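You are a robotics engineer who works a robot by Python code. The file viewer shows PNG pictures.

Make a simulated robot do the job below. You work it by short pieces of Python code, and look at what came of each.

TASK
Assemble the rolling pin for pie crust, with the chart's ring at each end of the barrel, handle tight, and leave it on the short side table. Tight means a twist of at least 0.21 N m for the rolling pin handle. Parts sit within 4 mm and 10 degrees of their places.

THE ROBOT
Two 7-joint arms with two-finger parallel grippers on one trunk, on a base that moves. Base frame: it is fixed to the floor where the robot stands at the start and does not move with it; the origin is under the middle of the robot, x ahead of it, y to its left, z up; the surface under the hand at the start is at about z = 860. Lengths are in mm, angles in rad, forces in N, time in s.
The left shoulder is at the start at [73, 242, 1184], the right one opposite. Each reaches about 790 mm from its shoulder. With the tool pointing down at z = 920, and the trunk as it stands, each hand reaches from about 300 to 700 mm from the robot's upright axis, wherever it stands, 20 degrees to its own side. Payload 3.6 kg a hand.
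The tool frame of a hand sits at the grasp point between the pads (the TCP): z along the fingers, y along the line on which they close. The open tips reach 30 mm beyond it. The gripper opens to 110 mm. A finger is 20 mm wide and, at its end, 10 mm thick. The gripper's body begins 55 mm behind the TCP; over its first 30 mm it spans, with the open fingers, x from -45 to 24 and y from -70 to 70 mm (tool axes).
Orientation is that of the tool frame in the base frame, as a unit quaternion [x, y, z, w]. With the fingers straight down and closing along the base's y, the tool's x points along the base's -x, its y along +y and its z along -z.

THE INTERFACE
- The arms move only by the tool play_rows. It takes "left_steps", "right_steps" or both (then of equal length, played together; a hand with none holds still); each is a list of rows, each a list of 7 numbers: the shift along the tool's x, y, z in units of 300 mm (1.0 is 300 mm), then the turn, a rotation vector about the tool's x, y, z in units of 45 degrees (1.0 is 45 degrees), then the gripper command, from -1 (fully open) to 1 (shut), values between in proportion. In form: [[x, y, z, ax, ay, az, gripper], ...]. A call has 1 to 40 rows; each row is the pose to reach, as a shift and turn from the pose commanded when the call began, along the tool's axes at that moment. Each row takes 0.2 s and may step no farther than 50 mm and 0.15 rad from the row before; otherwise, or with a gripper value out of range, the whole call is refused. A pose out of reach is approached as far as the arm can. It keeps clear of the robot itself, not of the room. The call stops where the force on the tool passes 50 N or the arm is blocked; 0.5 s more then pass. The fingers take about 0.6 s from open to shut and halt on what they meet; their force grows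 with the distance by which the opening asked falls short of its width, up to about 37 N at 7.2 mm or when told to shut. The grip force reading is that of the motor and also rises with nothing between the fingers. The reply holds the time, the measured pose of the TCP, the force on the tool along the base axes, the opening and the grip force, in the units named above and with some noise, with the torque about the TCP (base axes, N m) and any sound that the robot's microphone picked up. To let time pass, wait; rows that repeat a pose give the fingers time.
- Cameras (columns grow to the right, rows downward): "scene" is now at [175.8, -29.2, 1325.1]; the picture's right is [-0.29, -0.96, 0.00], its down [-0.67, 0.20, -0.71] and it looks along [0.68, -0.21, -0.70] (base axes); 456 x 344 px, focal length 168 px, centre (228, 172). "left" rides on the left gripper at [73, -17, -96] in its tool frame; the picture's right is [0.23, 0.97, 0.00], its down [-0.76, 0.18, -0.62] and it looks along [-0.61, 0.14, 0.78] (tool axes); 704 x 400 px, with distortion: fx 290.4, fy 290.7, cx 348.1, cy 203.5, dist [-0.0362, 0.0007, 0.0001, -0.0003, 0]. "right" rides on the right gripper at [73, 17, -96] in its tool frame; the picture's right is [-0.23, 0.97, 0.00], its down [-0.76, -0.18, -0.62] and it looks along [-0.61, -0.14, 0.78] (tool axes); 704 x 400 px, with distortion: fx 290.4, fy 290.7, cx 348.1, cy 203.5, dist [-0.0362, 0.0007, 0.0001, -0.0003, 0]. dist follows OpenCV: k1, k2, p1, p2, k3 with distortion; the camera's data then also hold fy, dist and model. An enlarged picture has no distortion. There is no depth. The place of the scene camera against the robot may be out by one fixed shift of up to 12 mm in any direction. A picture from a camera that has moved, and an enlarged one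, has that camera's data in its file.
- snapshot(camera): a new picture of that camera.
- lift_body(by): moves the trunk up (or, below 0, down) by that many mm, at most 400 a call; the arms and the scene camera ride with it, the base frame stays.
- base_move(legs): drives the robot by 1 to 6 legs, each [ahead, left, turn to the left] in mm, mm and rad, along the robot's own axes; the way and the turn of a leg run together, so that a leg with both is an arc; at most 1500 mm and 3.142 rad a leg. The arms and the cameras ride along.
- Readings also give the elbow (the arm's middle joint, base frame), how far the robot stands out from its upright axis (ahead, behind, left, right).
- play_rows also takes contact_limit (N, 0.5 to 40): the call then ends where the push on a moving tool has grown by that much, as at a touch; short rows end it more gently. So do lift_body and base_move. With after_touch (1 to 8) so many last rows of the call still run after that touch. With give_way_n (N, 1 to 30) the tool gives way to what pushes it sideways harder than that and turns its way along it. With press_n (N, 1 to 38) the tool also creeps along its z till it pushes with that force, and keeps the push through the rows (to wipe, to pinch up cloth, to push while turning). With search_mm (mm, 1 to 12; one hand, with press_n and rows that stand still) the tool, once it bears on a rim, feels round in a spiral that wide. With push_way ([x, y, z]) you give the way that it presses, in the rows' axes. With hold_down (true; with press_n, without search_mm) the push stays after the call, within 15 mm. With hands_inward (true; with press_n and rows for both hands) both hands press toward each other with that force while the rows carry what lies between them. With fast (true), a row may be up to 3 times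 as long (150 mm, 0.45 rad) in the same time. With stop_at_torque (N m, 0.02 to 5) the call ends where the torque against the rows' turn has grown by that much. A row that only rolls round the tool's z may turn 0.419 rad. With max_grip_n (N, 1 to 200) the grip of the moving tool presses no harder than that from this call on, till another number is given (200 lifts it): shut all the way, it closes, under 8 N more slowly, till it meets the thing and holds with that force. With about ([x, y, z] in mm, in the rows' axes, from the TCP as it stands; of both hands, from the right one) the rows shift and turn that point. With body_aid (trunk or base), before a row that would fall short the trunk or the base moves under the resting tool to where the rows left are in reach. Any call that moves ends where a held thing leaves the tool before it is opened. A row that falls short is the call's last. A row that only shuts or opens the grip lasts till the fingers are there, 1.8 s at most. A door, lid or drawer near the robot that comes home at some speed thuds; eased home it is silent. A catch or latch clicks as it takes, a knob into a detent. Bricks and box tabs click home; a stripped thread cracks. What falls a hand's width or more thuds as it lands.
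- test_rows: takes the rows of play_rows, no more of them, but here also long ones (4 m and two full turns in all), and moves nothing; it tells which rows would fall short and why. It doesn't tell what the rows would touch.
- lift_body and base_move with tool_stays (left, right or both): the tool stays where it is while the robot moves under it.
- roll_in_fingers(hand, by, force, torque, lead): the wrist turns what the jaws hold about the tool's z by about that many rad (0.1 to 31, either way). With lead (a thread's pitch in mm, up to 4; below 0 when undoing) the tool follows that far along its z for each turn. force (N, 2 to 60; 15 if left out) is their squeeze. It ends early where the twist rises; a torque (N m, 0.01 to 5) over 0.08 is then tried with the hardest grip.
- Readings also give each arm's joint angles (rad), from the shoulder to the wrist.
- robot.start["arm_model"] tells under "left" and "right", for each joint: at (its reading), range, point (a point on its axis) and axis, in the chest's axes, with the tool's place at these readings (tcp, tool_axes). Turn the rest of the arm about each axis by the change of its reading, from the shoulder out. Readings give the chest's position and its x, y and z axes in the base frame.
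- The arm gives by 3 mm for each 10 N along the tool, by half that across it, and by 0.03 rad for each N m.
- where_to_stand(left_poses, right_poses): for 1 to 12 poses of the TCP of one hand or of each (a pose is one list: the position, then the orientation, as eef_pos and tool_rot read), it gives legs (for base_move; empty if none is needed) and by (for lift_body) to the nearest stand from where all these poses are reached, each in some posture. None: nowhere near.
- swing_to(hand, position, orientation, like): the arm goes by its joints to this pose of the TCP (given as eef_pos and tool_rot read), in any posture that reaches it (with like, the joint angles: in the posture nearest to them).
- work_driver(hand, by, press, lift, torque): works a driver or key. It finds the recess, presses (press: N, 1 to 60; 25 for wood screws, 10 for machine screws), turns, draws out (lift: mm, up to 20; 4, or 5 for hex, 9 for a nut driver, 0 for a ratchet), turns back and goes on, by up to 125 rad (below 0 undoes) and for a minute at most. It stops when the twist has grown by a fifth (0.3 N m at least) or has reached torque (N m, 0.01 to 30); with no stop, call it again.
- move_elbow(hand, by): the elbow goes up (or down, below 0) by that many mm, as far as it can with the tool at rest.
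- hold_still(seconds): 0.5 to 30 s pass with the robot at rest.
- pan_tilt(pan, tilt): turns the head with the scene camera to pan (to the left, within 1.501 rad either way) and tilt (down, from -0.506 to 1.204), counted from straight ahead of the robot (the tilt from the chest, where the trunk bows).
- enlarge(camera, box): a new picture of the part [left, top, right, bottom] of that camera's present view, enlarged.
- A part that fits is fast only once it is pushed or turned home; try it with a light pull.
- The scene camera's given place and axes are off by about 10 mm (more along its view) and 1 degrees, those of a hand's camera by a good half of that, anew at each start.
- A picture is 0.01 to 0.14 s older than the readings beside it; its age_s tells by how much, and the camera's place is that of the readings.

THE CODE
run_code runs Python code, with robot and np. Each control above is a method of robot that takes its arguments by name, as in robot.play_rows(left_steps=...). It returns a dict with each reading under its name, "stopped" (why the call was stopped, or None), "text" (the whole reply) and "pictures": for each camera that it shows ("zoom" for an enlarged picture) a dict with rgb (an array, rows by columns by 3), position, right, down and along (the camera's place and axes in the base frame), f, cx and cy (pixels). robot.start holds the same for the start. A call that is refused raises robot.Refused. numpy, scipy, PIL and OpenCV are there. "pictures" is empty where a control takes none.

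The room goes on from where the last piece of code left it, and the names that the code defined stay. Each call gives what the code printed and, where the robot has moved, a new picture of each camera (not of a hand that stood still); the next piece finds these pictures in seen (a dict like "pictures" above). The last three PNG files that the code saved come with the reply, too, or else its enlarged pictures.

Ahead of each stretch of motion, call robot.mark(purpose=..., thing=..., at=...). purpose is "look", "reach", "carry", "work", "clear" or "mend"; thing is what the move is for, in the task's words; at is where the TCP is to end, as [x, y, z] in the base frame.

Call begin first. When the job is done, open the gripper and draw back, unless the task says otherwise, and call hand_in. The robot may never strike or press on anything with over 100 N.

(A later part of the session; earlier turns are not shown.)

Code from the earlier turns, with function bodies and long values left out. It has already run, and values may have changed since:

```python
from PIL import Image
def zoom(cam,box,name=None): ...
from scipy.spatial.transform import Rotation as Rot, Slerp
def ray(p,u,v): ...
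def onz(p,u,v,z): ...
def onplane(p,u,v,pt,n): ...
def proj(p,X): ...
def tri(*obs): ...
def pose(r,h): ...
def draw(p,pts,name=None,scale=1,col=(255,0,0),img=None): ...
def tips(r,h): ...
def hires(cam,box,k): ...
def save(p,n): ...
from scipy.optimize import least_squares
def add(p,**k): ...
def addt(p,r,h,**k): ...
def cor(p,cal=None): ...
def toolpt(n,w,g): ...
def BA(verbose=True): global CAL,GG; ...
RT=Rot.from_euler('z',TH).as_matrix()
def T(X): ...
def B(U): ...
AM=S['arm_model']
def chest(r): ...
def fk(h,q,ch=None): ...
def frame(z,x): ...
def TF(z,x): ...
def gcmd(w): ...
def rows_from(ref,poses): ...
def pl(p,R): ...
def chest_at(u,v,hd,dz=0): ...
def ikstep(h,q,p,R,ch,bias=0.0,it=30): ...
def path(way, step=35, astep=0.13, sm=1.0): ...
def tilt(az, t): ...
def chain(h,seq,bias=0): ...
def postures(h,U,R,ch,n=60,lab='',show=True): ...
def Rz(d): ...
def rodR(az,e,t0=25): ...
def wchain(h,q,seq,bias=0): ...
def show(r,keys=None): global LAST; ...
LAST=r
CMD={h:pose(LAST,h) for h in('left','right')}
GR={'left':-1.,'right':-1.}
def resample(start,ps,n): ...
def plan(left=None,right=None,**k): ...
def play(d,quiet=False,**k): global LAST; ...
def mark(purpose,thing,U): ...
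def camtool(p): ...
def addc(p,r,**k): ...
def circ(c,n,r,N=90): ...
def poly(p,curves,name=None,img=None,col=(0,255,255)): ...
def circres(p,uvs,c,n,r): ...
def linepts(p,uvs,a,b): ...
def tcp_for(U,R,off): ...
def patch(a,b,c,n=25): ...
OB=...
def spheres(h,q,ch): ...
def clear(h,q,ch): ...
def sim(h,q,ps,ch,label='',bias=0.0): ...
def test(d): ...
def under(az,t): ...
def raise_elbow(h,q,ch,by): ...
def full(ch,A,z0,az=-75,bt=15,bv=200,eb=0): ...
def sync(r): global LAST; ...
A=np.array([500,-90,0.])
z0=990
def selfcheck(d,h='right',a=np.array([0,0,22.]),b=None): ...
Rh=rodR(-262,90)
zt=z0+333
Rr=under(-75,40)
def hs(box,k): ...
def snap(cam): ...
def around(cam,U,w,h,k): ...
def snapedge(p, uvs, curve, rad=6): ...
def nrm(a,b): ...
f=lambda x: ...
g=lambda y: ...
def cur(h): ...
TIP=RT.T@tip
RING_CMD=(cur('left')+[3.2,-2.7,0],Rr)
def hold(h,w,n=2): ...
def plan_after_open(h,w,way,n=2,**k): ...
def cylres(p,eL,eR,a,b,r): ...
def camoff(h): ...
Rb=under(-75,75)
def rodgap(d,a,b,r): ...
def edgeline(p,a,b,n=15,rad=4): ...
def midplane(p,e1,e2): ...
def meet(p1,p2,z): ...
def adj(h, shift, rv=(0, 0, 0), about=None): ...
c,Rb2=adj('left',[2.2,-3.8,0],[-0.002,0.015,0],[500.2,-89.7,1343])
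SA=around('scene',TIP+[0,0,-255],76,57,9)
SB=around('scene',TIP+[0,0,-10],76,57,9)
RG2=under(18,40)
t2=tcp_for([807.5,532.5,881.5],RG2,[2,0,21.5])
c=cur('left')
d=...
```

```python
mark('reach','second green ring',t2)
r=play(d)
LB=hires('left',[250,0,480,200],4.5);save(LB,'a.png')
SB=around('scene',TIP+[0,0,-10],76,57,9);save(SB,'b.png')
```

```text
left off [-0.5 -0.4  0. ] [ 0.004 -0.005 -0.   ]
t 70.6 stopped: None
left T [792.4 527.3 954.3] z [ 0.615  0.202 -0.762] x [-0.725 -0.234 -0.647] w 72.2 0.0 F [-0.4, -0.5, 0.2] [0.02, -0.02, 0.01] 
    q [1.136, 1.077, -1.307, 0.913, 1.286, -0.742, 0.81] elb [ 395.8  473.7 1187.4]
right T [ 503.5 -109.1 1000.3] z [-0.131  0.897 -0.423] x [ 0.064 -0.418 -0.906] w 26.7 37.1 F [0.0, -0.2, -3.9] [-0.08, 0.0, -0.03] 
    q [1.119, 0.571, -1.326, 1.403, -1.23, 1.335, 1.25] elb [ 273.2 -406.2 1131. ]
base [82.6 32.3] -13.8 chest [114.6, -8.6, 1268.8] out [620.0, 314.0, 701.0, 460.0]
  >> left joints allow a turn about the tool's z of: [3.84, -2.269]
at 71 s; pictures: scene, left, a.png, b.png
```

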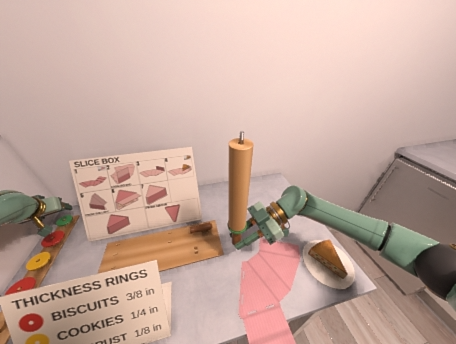

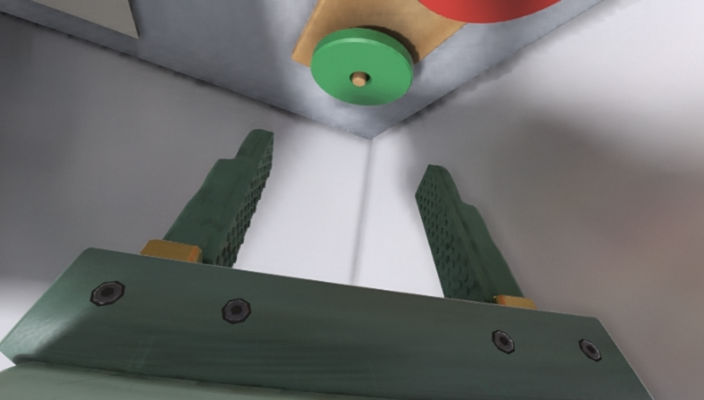

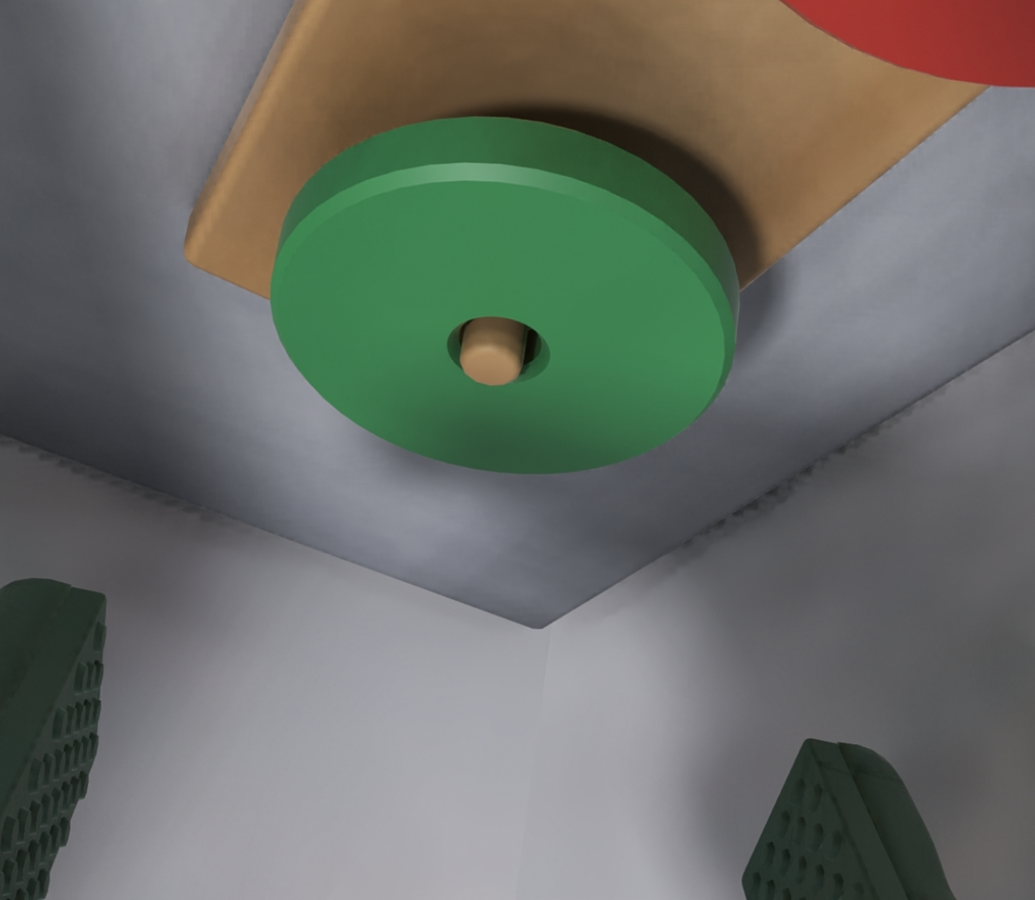

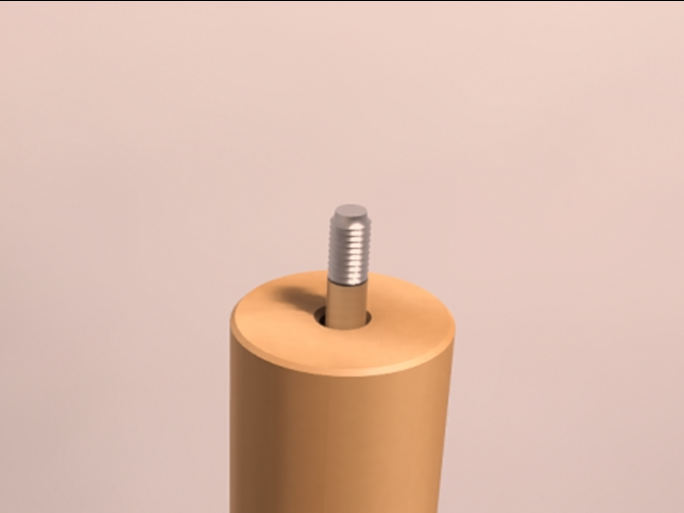

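```python
l=cor(LB)
top=[(276,280),(330,210),(470,181),(600,207),(690,270),(725,350),(680,432),(540,474),(410,450),(310,378)]
hole=[(447,346),(495,317),(550,355),(535,376),(462,324),(535,327)]
f=lambda x:np.concatenate([circres(l,top,B(x[:3]),[0,0,1],24.68),circres(l,hole,B(x[:3]),[0,0,1],x[3])])
x=least_squares(f,[807,532,885,5.7]).x;top=snapedge(l,top,circ(B(x[:3]),[0,0,1],24.68,360),4);s_=least_squares(f,x);x=s_.x;print(x,np.abs(s_.fun).max())
o=camoff('left');print(o)
t2=tcp_for(x[:3],RG2,[0.5,0,18.4])-o*0.7;print(t2)
assert np.linalg.norm(t2-[796,529,899])<6
d=plan(left=[(t2,RG2,72)],step=20);test(d)
r=play(d,quiet=True);print(r['left_force'],r['stopped'])
r=play({'left':hold('left',0,1)})
```

```text
[806.22  532.036 885.95    5.747] 5.948586436723106
[-1.402  1.315  0.216]
[796.318 527.579 900.215]
left  7 err 0.000 m 0.61 dq 0.07 [ 1.07  0.92 -1.3   0.65  1.36 -0.59  0.61] elb [ 418.  441. 1158.] {'chart': (46, 'fore', 5), 'slice': (23, 'body', 3), 'wall': (15, 'body', 0), 'table': (44, 'cam', 6)}
every row is in reach
left off [0.  1.1 0.6] [ 0.002 -0.006 -0.001]
[-0.2, -0.1, -0.3] None
left off [-0.1  1.3  0.8] [ 0.003 -0.003 -0.   ]
t 73.4 stopped: None
left T [796.3 528.9 901. ] z [ 0.614  0.201 -0.763] x [-0.726 -0.234 -0.646] w 50.2 37.2 F [0.2, 0.1, 0.4] [0.0, 0.01, -0.05] 
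    q [1.068, 0.93, -1.285, 0.661, 1.34, -0.602, 0.628] elb [ 415.   444.2 1158.1]
right T [ 503.5 -109.  1000.2] z [-0.131  0.897 -0.423] x [ 0.064 -0.418 -0.906] w 26.7 36.8 F [0.3, -0.3, -3.7] [-0.05, 0.02, 0.01] 
    q [1.119, 0.571, -1.326, 1.403, -1.23, 1.335, 1.25] elb [ 273.2 -406.2 1131. ]
base [82.6 32.3] -13.8 chest [114.7, -8.6, 1268.8] out [619.0, 314.0, 692.0, 460.0]
  >> left_mean force: [-0.27, 0.26, 0.07]
  >> right_mean force: [-0.09, -0.21, -3.94]
  >> left joints allow a turn about the tool's z of: [3.665, -2.443]
at 73 s; pictures: scene, left
```

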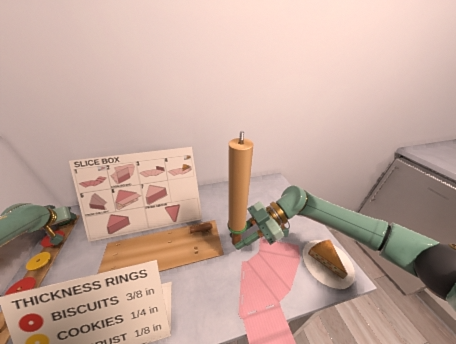

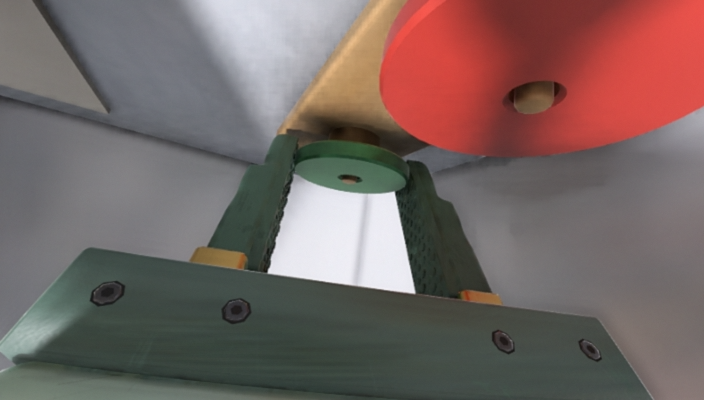

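```python
c=RING_CMD[0]+[-1,0,0]
d=plan(left=[(t2+[0,0,65],RG2,None),([765,512,1110],RG2,None),([725,380,1235],under(-5,40),None),(c+[20,110,35],under(-62,40),None),(c,Rr,None)],sm=1.2)
test(d)
mark('carry','second green ring onto the rod',c+[0,0,-38])
r=play(d)
SA=around('scene',A+[0,0,zt+10],76,57,12);save(SA,'a.png')
LA2=around('left',A+[0,0,zt-5],160,190,5);save(LA2,'b.png')
```

```text
left  33 err 0.001 m 0.53 dq 0.12 [ 1.89  0.38 -1.05  1.75  2.2  -1.77  0.94] elb [ 489.  279. 1351.] {'chart': (46, 'fore', 0), 'slice': (23, 'body', 0), 'wall': (15, 'body', 0), 'table': (46, 'cam', 0)}
every row is in reach
left off [-2.9 -0.6 -0.7] [ 0.    -0.004  0.005]
t 80.5 stopped: None
left T [ 496.1  -81.4 1362.1] z [ 0.172 -0.62  -0.766] x [-0.2    0.739 -0.643] w 50.2 37.2 F [0.3, -0.3, 0.7] [0.0, 0.02, -0.02] 
    q [1.918, 0.387, -1.077, 1.754, 2.201, -1.742, 0.942] elb [ 487.7  281.8 1359.9]
right T [ 503.5 -109.1 1000.2] z [-0.131  0.897 -0.423] x [ 0.064 -0.418 -0.906] w 26.7 36.3 F [0.8, -0.2, -4.5] [-0.1, 0.01, -0.01] 
    q [1.119, 0.571, -1.326, 1.405, -1.23, 1.335, 1.251] elb [ 274.2 -408.1 1130.5]
base [82.6 32.3] -13.8 chest [114.7, -8.8, 1268.0] out [562.0, 314.0, 406.0, 460.0]
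  >> left joints allow a turn about the tool's z of: [4.538, -2.793]
at 80 s; pictures: scene, left, a.png, b.png
```

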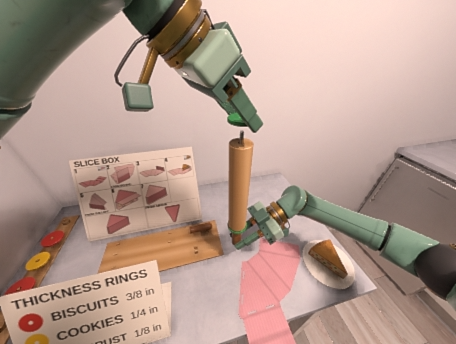

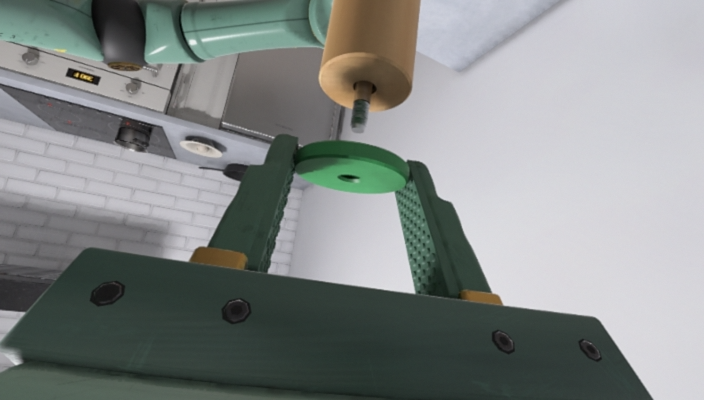

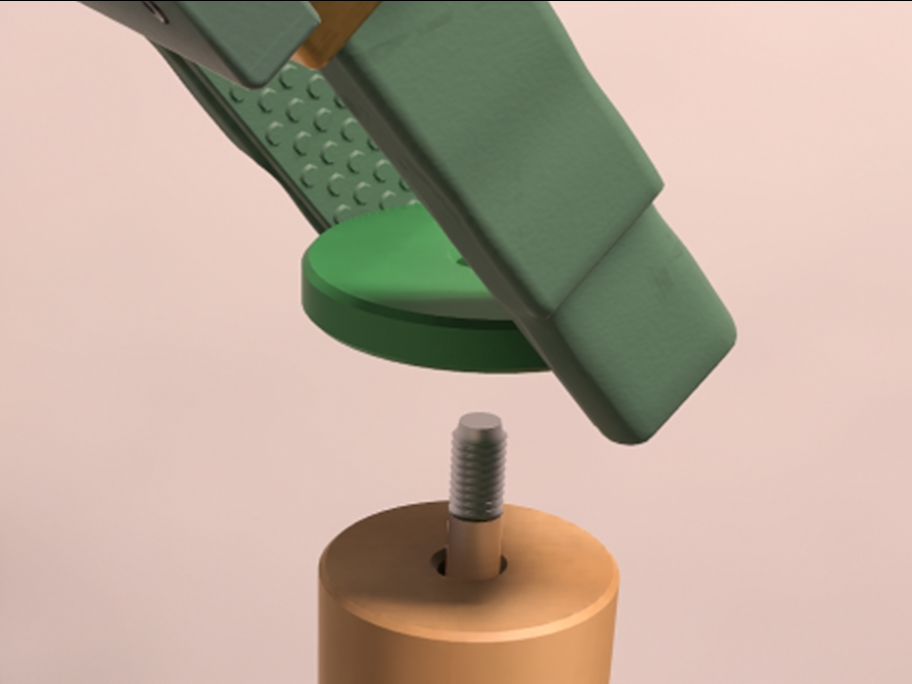

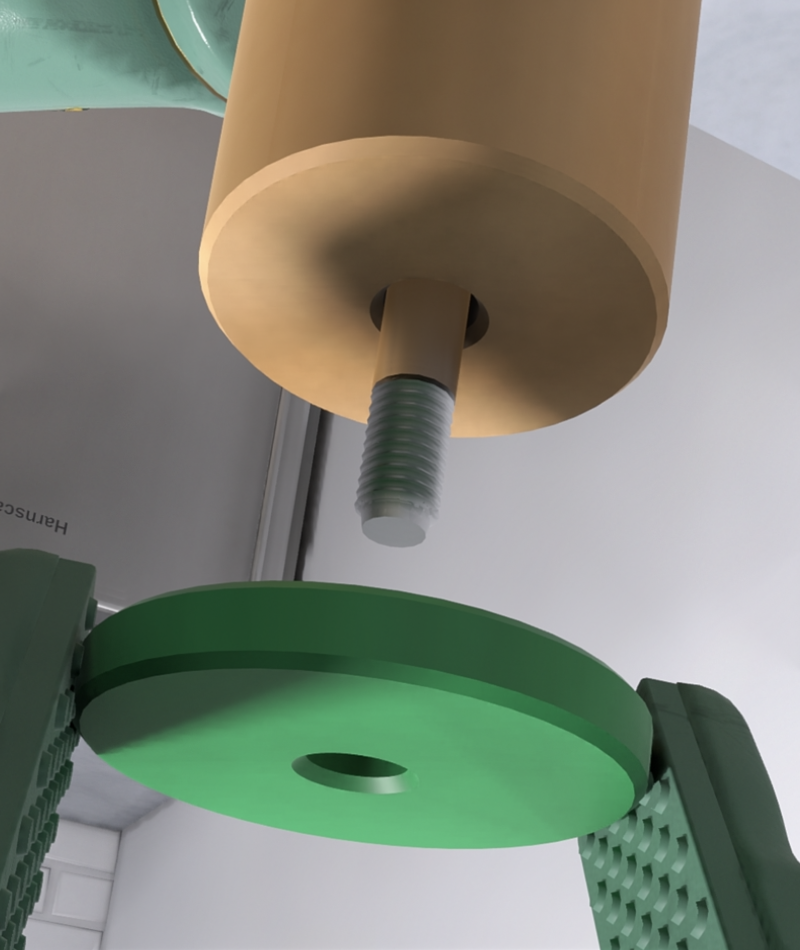

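```python
l=cor(LA2);s=cor(SA)
ring,e=tri((l,356,772),(s,486,258));tip,e_=tri((l,395,531),(s,481,421));bt_,e2=tri((l,429,315),(s,469,564));dd=RT.T@(tip-ring);print(T(ring),e,T(tip),e_,'tip-ring',dd.round(2),'barrel top',T(bt_))
TIP=RT.T@tip
c=cur('left')+[dd[0],dd[1],0];drop=ring[2]-7-bt_[2]-2;print(drop)
assert np.hypot(*dd[:2])<3
r=play(plan(left=[(c+[0,0,-6],None,None),(c+[0,0,-drop],None,None)],step=8,sm=0.5),contact_limit=3)
LB=hires('left',[270,80,450,240],4);save(LB,'a.png')
```

```text
[ 500.8  -92.3 1345.6] [0.2, 0.2] [ 501.5  -93.1 1321.5] [0.1, 0.1] tip-ring [  0.72  -0.76 -24.13] barrel top [ 501.5  -92.4 1298.7]
37.84384051125653
left off [-2.  -0.3 -0.3] [ 0.    -0.004  0.005]
t 82.6 stopped: None
left T [ 497.7  -81.9 1324.6] z [ 0.172 -0.62  -0.766] x [-0.2    0.739 -0.643] w 50.2 37.1 F [-0.5, 0.4, 0.3] [-0.05, 0.03, 0.0] 
    q [1.834, 0.414, -1.098, 1.841, 2.105, -1.688, 0.946] elb [ 491.7  286.8 1334.3]
right T [ 503.4 -109.2 1000.3] z [-0.132  0.897 -0.422] x [ 0.063 -0.418 -0.906] w 26.7 36.7 F [-0.4, 0.9, -4.1] [0.01, 0.03, -0.01] 
    q [1.119, 0.571, -1.325, 1.405, -1.229, 1.337, 1.25] elb [ 274.2 -408.1 1130.5]
base [82.6 32.3] -13.8 chest [114.7, -8.9, 1268.0] out [562.0, 314.0, 412.0, 460.0]
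  >> left joints allow a turn about the tool's z of: [4.538, -2.967]
at 83 s; pictures: scene, left, a.png
```

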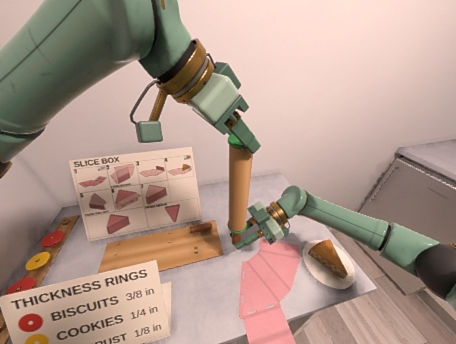

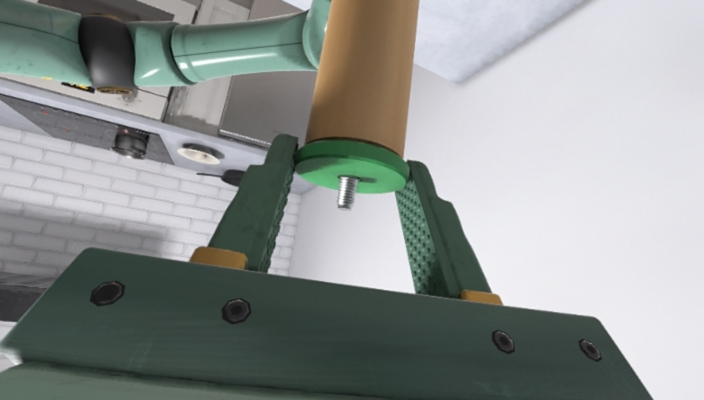

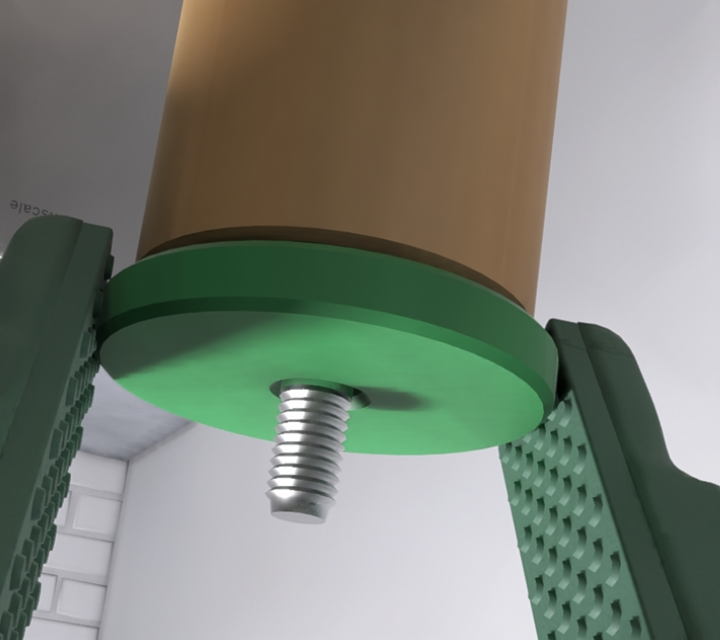

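```python
p=hs([0,0,456,300],2.5);pc=cor(p);im=p['rgb'].copy()
for h in('left','right'):
    for c_,r_,n in spheres(h,LAST[h+'_joint angles'],chest(LAST)):
        X=B(c_)
        if (X-pc['position'])@pc['along']>80: poly(pc,[circ(X,X-pc['position'],r_)],img=im)
Image.fromarray(im).save('a.png')
def pingap(qL,ch,Ax,z0_):
    return min((round(np.linalg.norm([c[0]-Ax[0],c[1]-Ax[1],max(0,c[2]-z0_-320,z0_-c[2])])-r-25),n) for c,r,n in spheres('left',qL,ch))
ch=chest(LAST)
for A2,z2,t_,lift in(((450,-170),975,18,170),):
    A2=np.array([*A2,0.]);Rq=tilt(91.5,t_);th=tcp_for([646,0,879],Rq,[0,0,21.5]);c=cur('left')
    qR=wchain('right',LAST['right_joint angles'],[('A2',ch,[(tcp_for(A2+[0,0,z2],Rh,[0,0,22]),Rh)])])
    q=wchain('left',LAST['left_joint angles'],[('pre',ch,[(c+[-5,50,40],Rr),([610,60,1200],tilt(95,-10)),(th+[0,-5,60],Rq)])]);print(pingap(q,ch,A2,z2),pingap(q,ch,A,z0))
    q=wchain('left',q,[('handle',ch,[(th,Rq)])]);print(pingap(q,ch,A2,z2),pingap(q,ch,A,z0))
    q=wchain('left',q,[('up',ch,[(th+[0,0,60],Rq),([600,0,1200],under(-75,20))])]);print(pingap(q,ch,A2,z2))
    ch3=(ch[0]+[0,0,lift],ch[1]);zg=z2+331+47
    qR=sim('right',qR,path([(fk('right',qR,ch3)[0],Rh,0),(fk('right',qR,ch)[0],Rh,0)]),ch3,'lift')
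    hp=lambda az,t,dz=0:(tcp_for(A2+[0,0,zg+dz],under(az,t),[0,0,21.5]),under(az,t))
    for az0 in(-35,-50):
        wchain('left',q,[('htip',ch3,[hp(az0,90-t_,20)]),('twist',ch3,[hp(a,90-t_) for a in(-80,-110,-140,-170)]),('regrip',ch3,[hp(-170,t) for t in(50,25,0)])])
    wchain('right',qR,[('twist',ch3,[(tcp_for(A2+[0,0,z2],rodR(a,90),[0,0,22]),rodR(a,90)) for a in(-240,-220)])])
```

```text
right A2 7 err 0.000 m 0.98 dq 0.07 [ 1.05  0.81 -1.32  1.52 -1.2   1.42  1.09] elb [ 215. -459. 1138.] {}
left pre 20 err 0.000 m 0.39 dq 0.15 [ 1.39 -0.01 -1.5   0.75  1.89 -2.1   0.19] elb [ 473.  156. 1187.] {}
(99, 'fore') (19, 'fore')
left handle 6 err 0.001 m 0.32 dq 0.07 [ 1.3  -0.08 -1.52  0.56  1.74 -1.91  0.01] elb [ 456.  136. 1160.] {'slice': (35, 'body', 5)}
(96, 'fore') (11, 'fore')
left up 13 err 0.000 m 0.32 dq 0.16 [ 1.63  0.51 -1.17  1.63  2.2  -1.96  0.68] elb [ 496.  317. 1271.] {'slice': (35, 'body', 0)}
(154, 'body')
right lift 9 err 0.001 m 0.83 dq 0.14 [ 0.87  0.5  -1.4   0.87 -1.21  1.53  0.59] elb [ 245. -380. 1236.] {}
left htip 13 err 0.000 m 0.28 dq 0.23 [ 1.54 -0.   -1.49  2.19  1.1  -2.33  2.38] elb [ 482.  155. 1402.] {}
left twist 23 err 0.011 m 0.00 dq 0.51 [ 1.68 -0.35 -1.99  0.27 -1.3   2.86 -0.01] elb [ 433.   63. 1432.] {}
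left regrip 14 err 0.001 m 0.00 dq 0.54 [ 1.81 -0.17 -1.32  1.27 -2.34  2.31  1.03] elb [ 458.  109. 1489.] {}
left htip 12 err 0.000 m 0.23 dq 0.19 [ 1.34  0.15 -1.34  2.28  0.82 -1.89  1.81] elb [ 483.  205. 1346.] {}
left twist 21 err 0.011 m 0.00 dq 0.62 [ 1.68 -0.35 -1.99  0.27 -1.3   2.86 -0.01] elb [ 433.   63. 1432.] {}
left regrip 14 err 0.001 m 0.00 dq 0.54 [ 1.81 -0.17 -1.32  1.27 -2.34  2.31  1.03] elb [ 458.  109. 1489.] {}
right twist 10 err 0.241 m 0.39 dq 0.26 [ 1.21  0.07 -2.16  0.43 -1.06  2.07 -0.11] elb [ 334. -235. 1266.] {}
at 83 s; pictures: a.png
```

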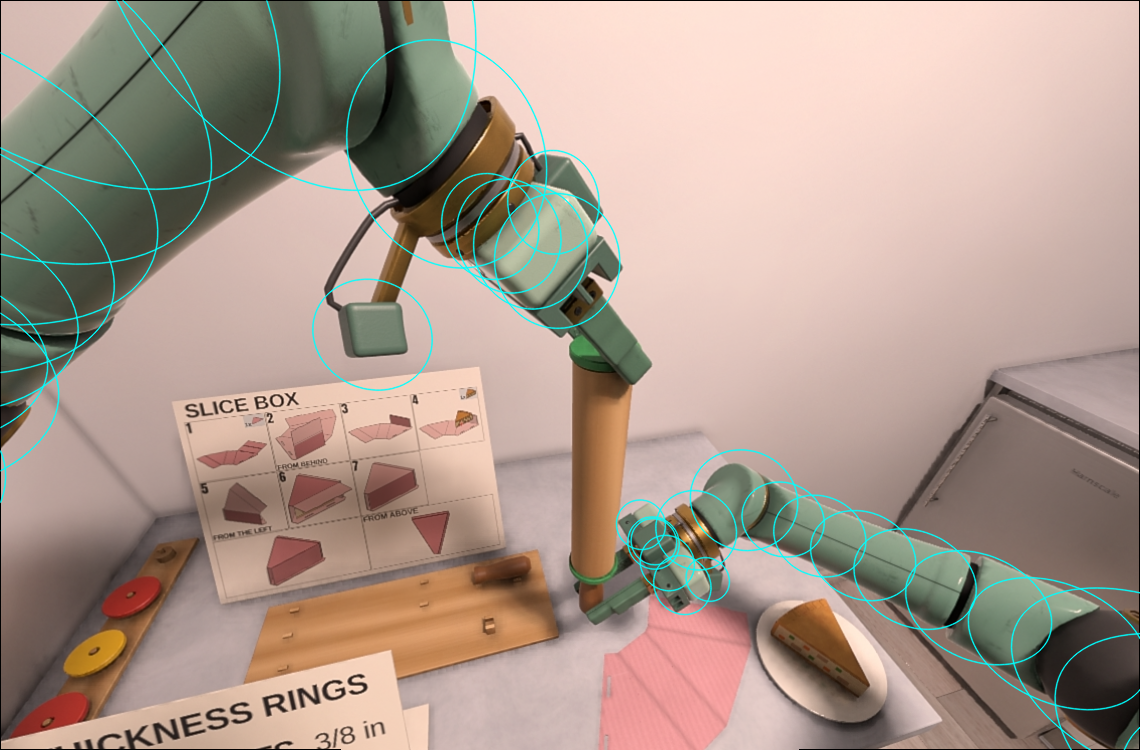

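```python
def follow(h,q,ch,way):
    P,Rt,_,_=fk(h,q,ch);lo,hi=np.array(AM[h]['range']).T;ok=True
    for p,R,g in path([(P,Rot.from_matrix(Rt).as_matrix(),0)]+[(B(U),R,0) for U,R in way],sm=0):
        q,e,pts=ikstep(h,q,p,R,ch);ok&=e<0.005 and np.minimum(q-lo,hi-q).min()>0.06 and q[3]>0.45
    return q,ok
def bodygap(h,q,ch):
    x,y,hd=LAST['robot x, y, heading'];Rb_=Rot.from_euler('z',hd).as_matrix();cz=ch[0][2];o=[]
    for c,r_,n in spheres(h,q,ch):
        if n=='upper': continue
        b=(B(c)-[x,y,0])@Rb_
        o.append(min(np.linalg.norm(np.maximum(0,[b[0]-160,abs(b[1])-150,abs(b[2]-cz+80)-150])),np.linalg.norm(b-[90,0,cz+180])-120)-r_)
    return round(min(o))
for A2,z2,lift in(((450,-130),985,0),((450,-130),985,100),((450,-130),985,170),((490,-160),985,100),((470,-30),985,100),((470,-30),985,170)):
    A2=np.array([*A2,0.]);ch3=(ch[0]+[0,0,lift],ch[1]);zg=z2+378
    rp=lambda a:(tcp_for(A2+[0,0,z2],rodR(a,90),[0,0,22]),rodR(a,90));hp=lambda az,t,dz=0:(tcp_for(A2+[0,0,zg+dz],under(az,t),[0,0,21.5]),under(az,t))
    res=[]
    for h,fn,a0 in(('right',rp,98),('left',lambda a:hp(a,72),-80)):
        q0,ok=follow(h,np.array(LAST[h+'_joint angles']),ch3,[fn(a0)])
        for sg in(-1,1):
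            q=q0;a=a0
            for k in range(14):
                q2,ok=follow(h,q,ch3,[fn(a+sg*10)])
                if not ok or bodygap(h,q2,ch3)<15: break
                q=q2;a+=sg*10
            res.append(a)
            if h=='left' and sg==-1: qs,ok=follow(h,q,ch3,[hp(a,40),hp(a,0,15)]);res.append((bool(ok),qs.round(1).tolist()))
    print(A2,z2,lift,res)
```

```text
[ 450. -130.    0.] 985 0 [58, 158, -130, (False, [2.2, -0.1, -1.2, 0.9, 2.9, -2.6, 0.3]), -70]
[ 450. -130.    0.] 985 100 [-42, 128, -140, (False, [2.1, -0.1, -1.4, 1.3, 2.8, -2.3, 0.0]), -70]
[ 450. -130.    0.] 985 170 [-42, 118, -140, (True, [2.1, -0.0, -1.6, 1.4, 2.6, -2.0, -0.1]), -70]
[ 490. -160.    0.] 985 100 [-42, 118, -140, (True, [2.1, -0.2, -1.4, 0.9, 2.8, -2.4, -0.1]), -40]
[470. -30.   0.] 985 100 [48, 128, -130, (False, [2.2, 0.3, -1.5, 1.6, 2.9, -2.2, 0.1]), -80]
[470. -30.   0.] 985 170 [-42, 108, -130, (True, [2.0, 0.3, -1.5, 1.7, 2.6, -2.1, 0.2]), -80]
at 83 s; pictures: none, as the robot has not moved
```

```python
print('right camoff',camoff('right'),T(CMD['right'][0]+CMD['right'][1]@[0,0,22]))
A2=np.array([475,-145,0.]);z2=985
rp=lambda a:(tcp_for(A2+[0,0,z2],rodR(a,90),[0,0,21]),rodR(a,90))
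Rq=tilt(91.5,18);th=tcp_for([644,0,880],Rq,[0,0,21.5]);c=cur('left')
dl=plan_after_open('left',64,[(c+[-5,50,40],Rr,60),([610,60,1200],tilt(95,-10),48),(th+[0,-5,60],Rq,48)],n=1)['left']
dr=plan(right=[(*rp(65),None)],step=12,astep=0.08)['right'];k=5
d={'left':dl,'right':[(*CMD['right'],GR['right'])]*k+dr+[dr[-1]]*(len(dl)-k-len(dr))}
print(len(dl),len(dr));test(d);selfcheck(d)
```

```text
right camoff [-0.6   -0.259  1.96 ] [502. -90. 990.]
21 12
left  21 err 0.000 m 0.40 dq 0.15 [ 1.39 -0.   -1.5   0.78  1.9  -2.11  0.2 ] elb [ 474.  158. 1187.] {}
right  21 err 0.001 m 0.58 dq 0.10 [ 0.89  0.96 -1.25  1.93 -1.31  0.58  1.94] elb [ 162. -480. 1133.] {}
every row is in reach
(0, (208, 'fore'), (54, 'body'), 270, 242)
(0, (208, 'fore'), (54, 'body'), 270, 242)
(14, (208, 'fore'), (157, 'fore'), 257, 239)
(10, (210, 'fore'), (158, 'body'), 263, 239)
at 83 s; pictures: scene
```

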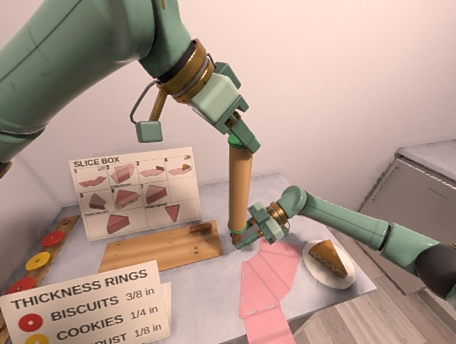

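```python
mark('reach','loose handle',th)
r=play(d)
LB=hires('left',[250,10,480,240],4.2);save(LB,'a.png')
SB=around('scene',A2+[0,0,z2+320],76,57,9);save(SB,'b.png')
RB=around('right',[645,5,880],200,110,5);save(RB,'c.png')
```

```text
left off [-0.7  0.4 -0.9] [-0.    -0.005  0.002]
right off [-0.3 -0.   0.6] [-0.    -0.001  0.   ]
t 87.3 stopped: None
left T [643.5 -11.2 959.5] z [-0.004  0.309 -0.951] x [-0.028  0.951  0.309] w 48.2 0.0 F [1.2, 0.7, -0.4] [0.01, 0.0, 0.0] 
    q [1.398, 0.009, -1.513, 0.794, 1.911, -2.105, 0.215] elb [ 472.8  159.1 1189.8]
right T [ 466.7 -162.3  994.5] z [ 0.383  0.821 -0.423] x [-0.178 -0.383 -0.906] w 26.7 36.8 F [0.3, -0.3, -4.3] [-0.09, 0.04, 0.04] 
    q [0.89, 0.967, -1.255, 1.939, -1.307, 0.576, 1.944] elb [ 161.9 -481.4 1132.5]
base [82.6 32.3] -13.8 chest [113.6, -9.5, 1267.5] out [627.0, 314.0, 296.0, 555.0]
  >> left joints allow a turn about the tool's z of: [3.142, -2.967]
  >> right joints allow a turn about the tool's z of: [2.793, -4.887]
at 87 s; pictures: scene, right, left, a.png, b.png, c.png
```

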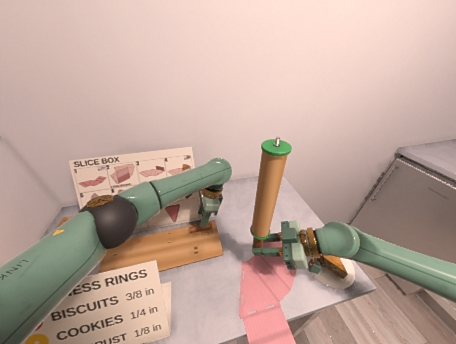

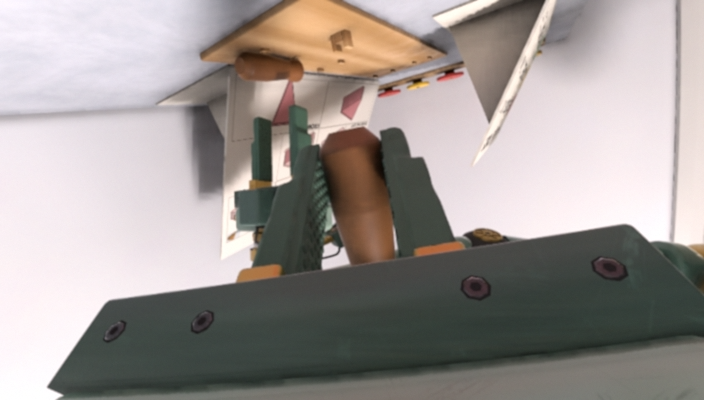

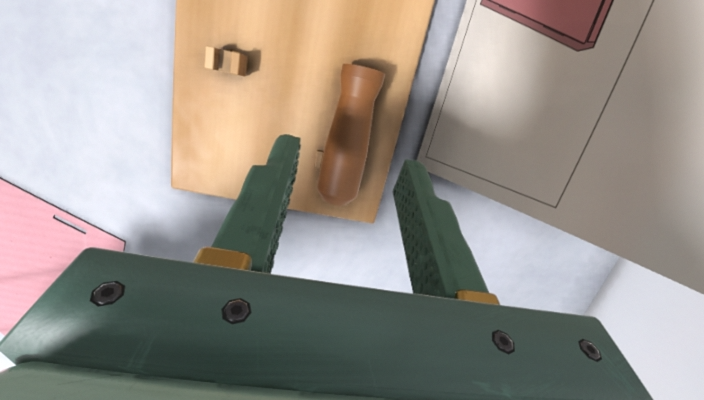

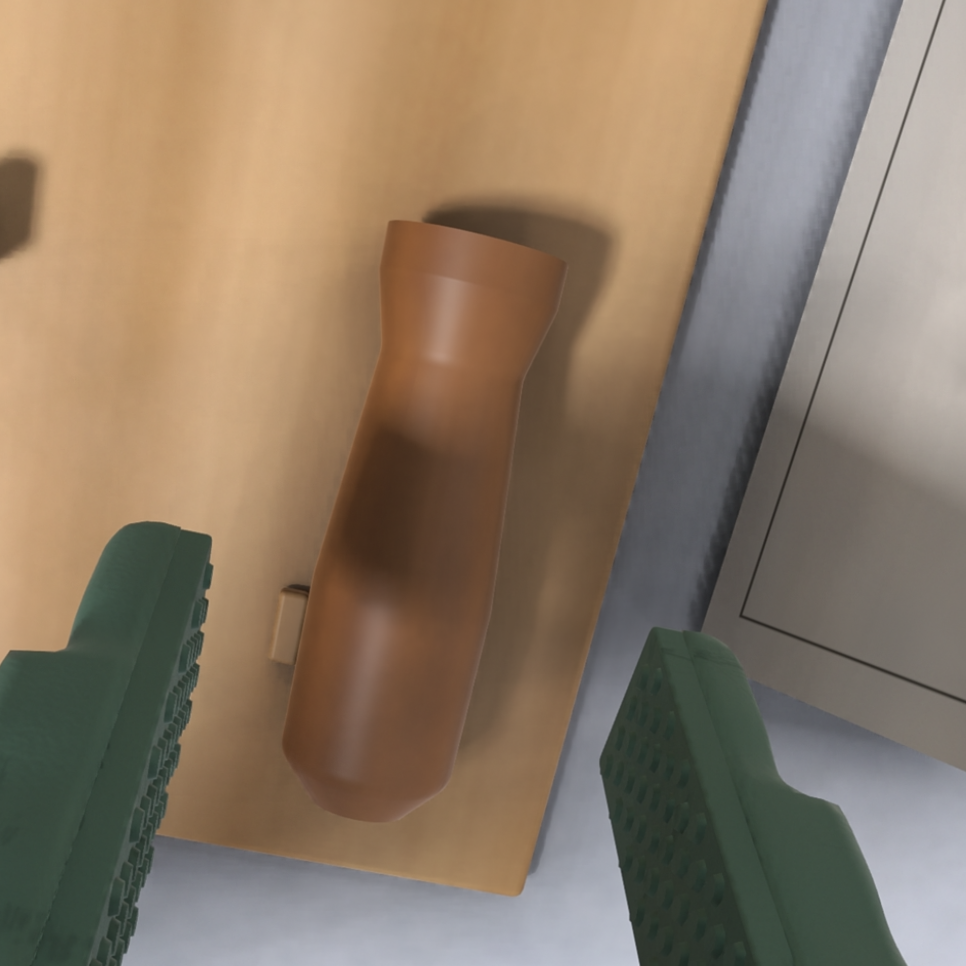

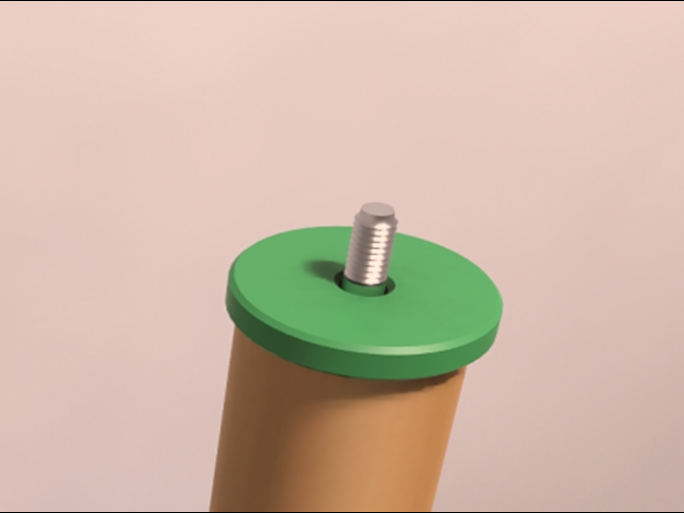

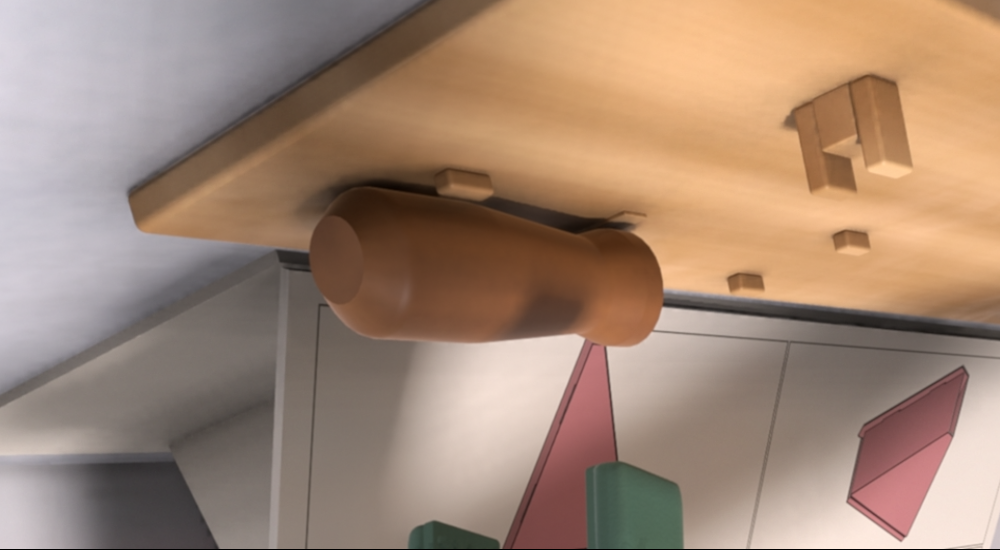

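```python
l=cor(LB);rr=cor(RB)
eL=[(387,222),(380,268),(380,352),(328,528),(299,640),(282,747)];eR=[(567,264),(558,307),(523,382),(498,562),(476,675),(448,785)]
rD=[(365,187),(440,195),(510,216),(580,234),(612,229)];rU=[(385,339),(460,342),(530,338),(578,335),(612,346)]
def sym(p,e1,e2,a,b): return linepts(p,e1,a,b)[:,1]+linepts(p,e2,a,b)[:,1]
def axis(x): b=B([x[2],1,x[3]]);return B([x[0],0,x[1]]),b/np.linalg.norm(b)
s_=least_squares(lambda x:np.concatenate([sym(l,eL,eR,*axis(x)),sym(rr,rD,rU,*axis(x))]),[644,880,-.02,0]);print(s_.x,s_.fun.round(2))
a,b=axis(s_.x);print(linepts(l,eL,a,b).round(1).tolist(),linepts(l,eR,a,b).round(1).tolist(),linepts(rr,rD,a,b).round(1).tolist(),linepts(rr,[(336,260)],a,b))
print('chock',T(tri((l,270,660),(rr,452,189))[0]),T(onz(l,270,660,869)),T(onz(l,283,590,869)),'board corner',T(onz(l,521,895,865)))
print(camoff('left'))
```

```text
[646.094 881.061  -0.026   0.   ] [-0.24  0.19  0.08  0.11 -0.23  0.08  0.38 -0.48 -0.15  0.14  0.09]
[[46.6, -12.9], [40.7, -12.6], [30.1, -10.4], [4.4, -12.9], [-13.1, -14.0], [-30.5, -13.5]] [[46.7, 12.6], [41.1, 12.8], [30.5, 10.5], [5.1, 13.0], [-12.4, 13.8], [-30.8, 13.6]] [[-31.0, -13.7], [-11.7, -14.4], [8.5, -12.4], [31.0, -10.8], [41.8, -12.9]] [[-38.327   0.053]]
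chock [629.1 -20.  871.3] [628.9 -20.4 869. ] [628.6  -8.7 869. ] board corner [682.1 -54.1 865. ]
[ 0.53   0.424 -2.161]
at 87 s; pictures: none, as the robot has not moved
```

```python
th=tcp_for([646.1,-1,880],Rq,[0,0,22])-[0.3,0.4,-1.5]
r=play(plan(left=[(th+[0,-1,20],Rq,None),(th,Rq,None)],step=20),quiet=True,contact_limit=5);print(r['left_force'],r['stopped'])
r=play({'left':hold('left',0,1)})
LH1=hires('left',[270,20,460,280],3.6);t,R=camtool(LH1);h_face=R.T@(B([644.9,46.6,880])-t);h_d=R.T@B([-.026,1,0]);print(h_face,h_d)
save(LH1,'a.png')
d=plan(left=[(th+[0,0,60],Rq,None),([560,-20,1215],under(-66,52),None)]);test(d)
q=np.array(LAST['left_joint angles']);o=[]
for p,R,_ in d['left']: q=ikstep('left',q,p,R,chest(LAST))[0];o.append((pingap(q,chest(LAST),A2,z2)[0],round(np.linalg.norm((T(p+R@h_face)-A2)[:2])-40)))
print(o)
```

```text
left off [-0.6  0.2 -0.1] [-0.002 -0.004  0.003]
[0.7, 0.1, -0.5] None
left off [-0.7  0.2 -0.6] [-0.    -0.004  0.   ]
t 91.2 stopped: None
left T [645.2  -8.  901.8] z [-0.004  0.308 -0.951] x [-0.027  0.951  0.308] w 32.8 37.2 F [0.4, -1.2, 0.1] [-0.03, -0.07, 0.0] 
    q [1.304, -0.073, -1.52, 0.59, 1.747, -1.92, 0.03] elb [ 456.4  135.7 1161.8]
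right T [ 466.8 -162.4  994.4] z [ 0.386  0.821 -0.421] x [-0.177 -0.382 -0.907] w 26.7 37.4 F [0.2, -0.6, -3.7] [-0.06, 0.03, 0.02] 
    q [0.89, 0.967, -1.255, 1.939, -1.307, 0.576, 1.944] elb [ 161.9 -481.4 1132.5]
base [82.6 32.3] -13.8 chest [113.7, -9.7, 1267.4] out [628.0, 314.0, 299.0, 555.0]
  >> left_mean force: [-0.28, -0.39, -0.22]
  >> right_mean force: [0.2, -0.08, -4.18]
  >> left joints allow a turn about the tool's z of: [2.967, -2.967]
[46.053  1.28  35.707] [0.952 0.004 0.308]
left  16 err 0.001 m 0.33 dq 0.18 [ 1.33  0.69 -0.94  2.1   1.61 -1.43  0.81] elb [ 471.  372. 1199.] {'slice': (38, 'body', 0)}
every row is in reach
[(61, 217), (62, 217), (65, 216), (71, 212), (81, 205), (95, 196), (107, 186), (106, 176), (105, 165), (105, 155), (105, 144), (106, 133), (107, 123), (107, 116), (108, 113), (108, 112)]
at 91 s; pictures: scene, left, a.png
```

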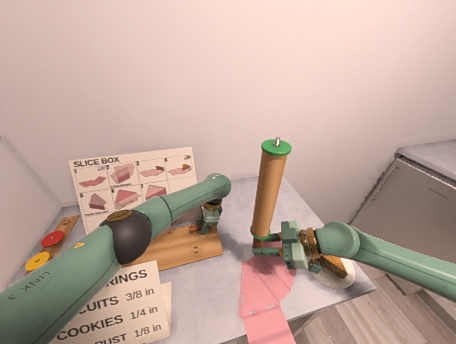

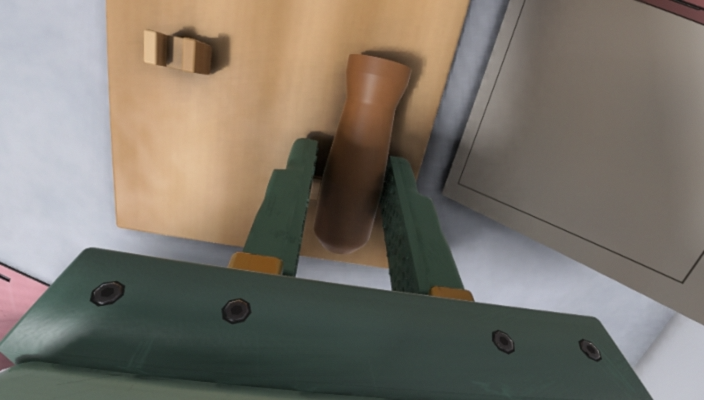

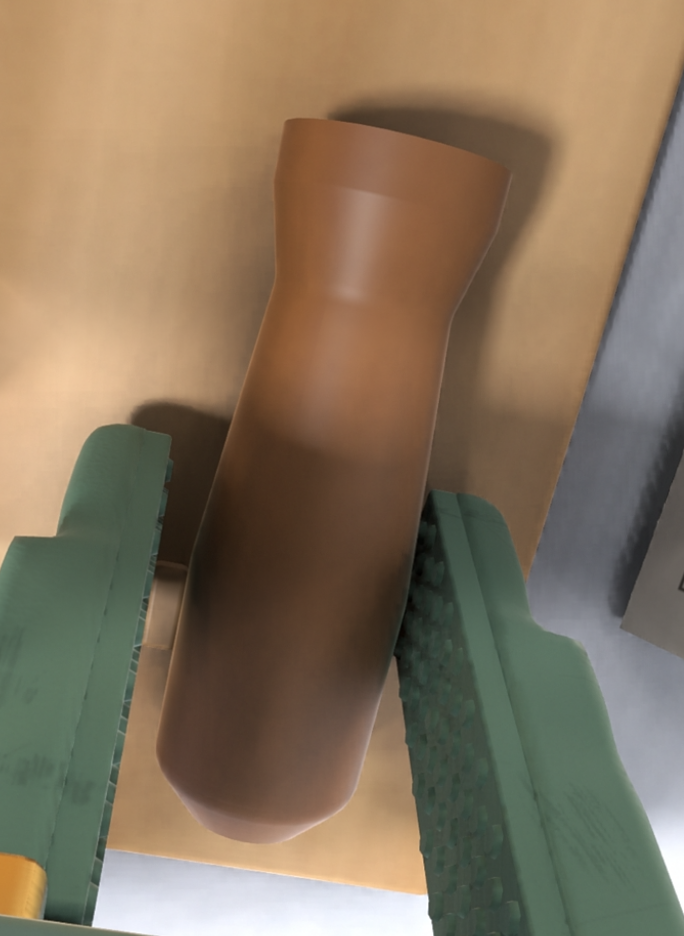

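```python
th=th+[0.7,3,1.5]
mark('mend','loose handle',th)
r=play({'left':hold('left',40,2)+[(B(th),Rq,gcmd(40))]*2+[(B(th),Rq,1.)]})
LH1=hires('left',[270,20,460,280],3.6);t,R=camtool(LH1);h_face=R.T@(B([644.9,46.6,880])-t);h_d=R.T@B([-.026,1,0]);print(h_face,h_d)
save(LH1,'a.png')
```

```text
left off [ 0.1  1.8 -1. ] [-0.001 -0.002  0.004]
t 92.9 stopped: None
left T [646.7  -3.4 902.9] z [-0.007  0.308 -0.951] x [-0.029  0.951  0.308] w 26.1 37.0 F [0.8, -0.2, 0.3] [0.03, -0.01, 0.02] 
    q [1.306, -0.059, -1.517, 0.609, 1.752, -1.929, 0.037] elb [ 460.7  142.  1160.2]
right T [ 466.7 -162.3  994.4] z [ 0.383  0.821 -0.423] x [-0.178 -0.383 -0.906] w 26.7 36.6 F [0.0, -0.3, -3.4] [-0.03, 0.07, 0.01] 
    q [0.89, 0.967, -1.257, 1.939, -1.309, 0.576, 1.944] elb [ 161.9 -481.4 1132.5]
base [82.6 32.3] -13.8 chest [113.6, -9.6, 1267.5] out [628.0, 314.0, 298.0, 555.0]
  >> left_mean force: [-0.28, -0.3, -0.08]
  >> right_mean force: [0.27, 0.19, -3.92]
  >> left joints allow a turn about the tool's z of: [2.967, -2.967]
[40.614 -1.055 37.28 ] [0.952 0.005 0.308]
at 93 s; pictures: scene, left, a.png
```

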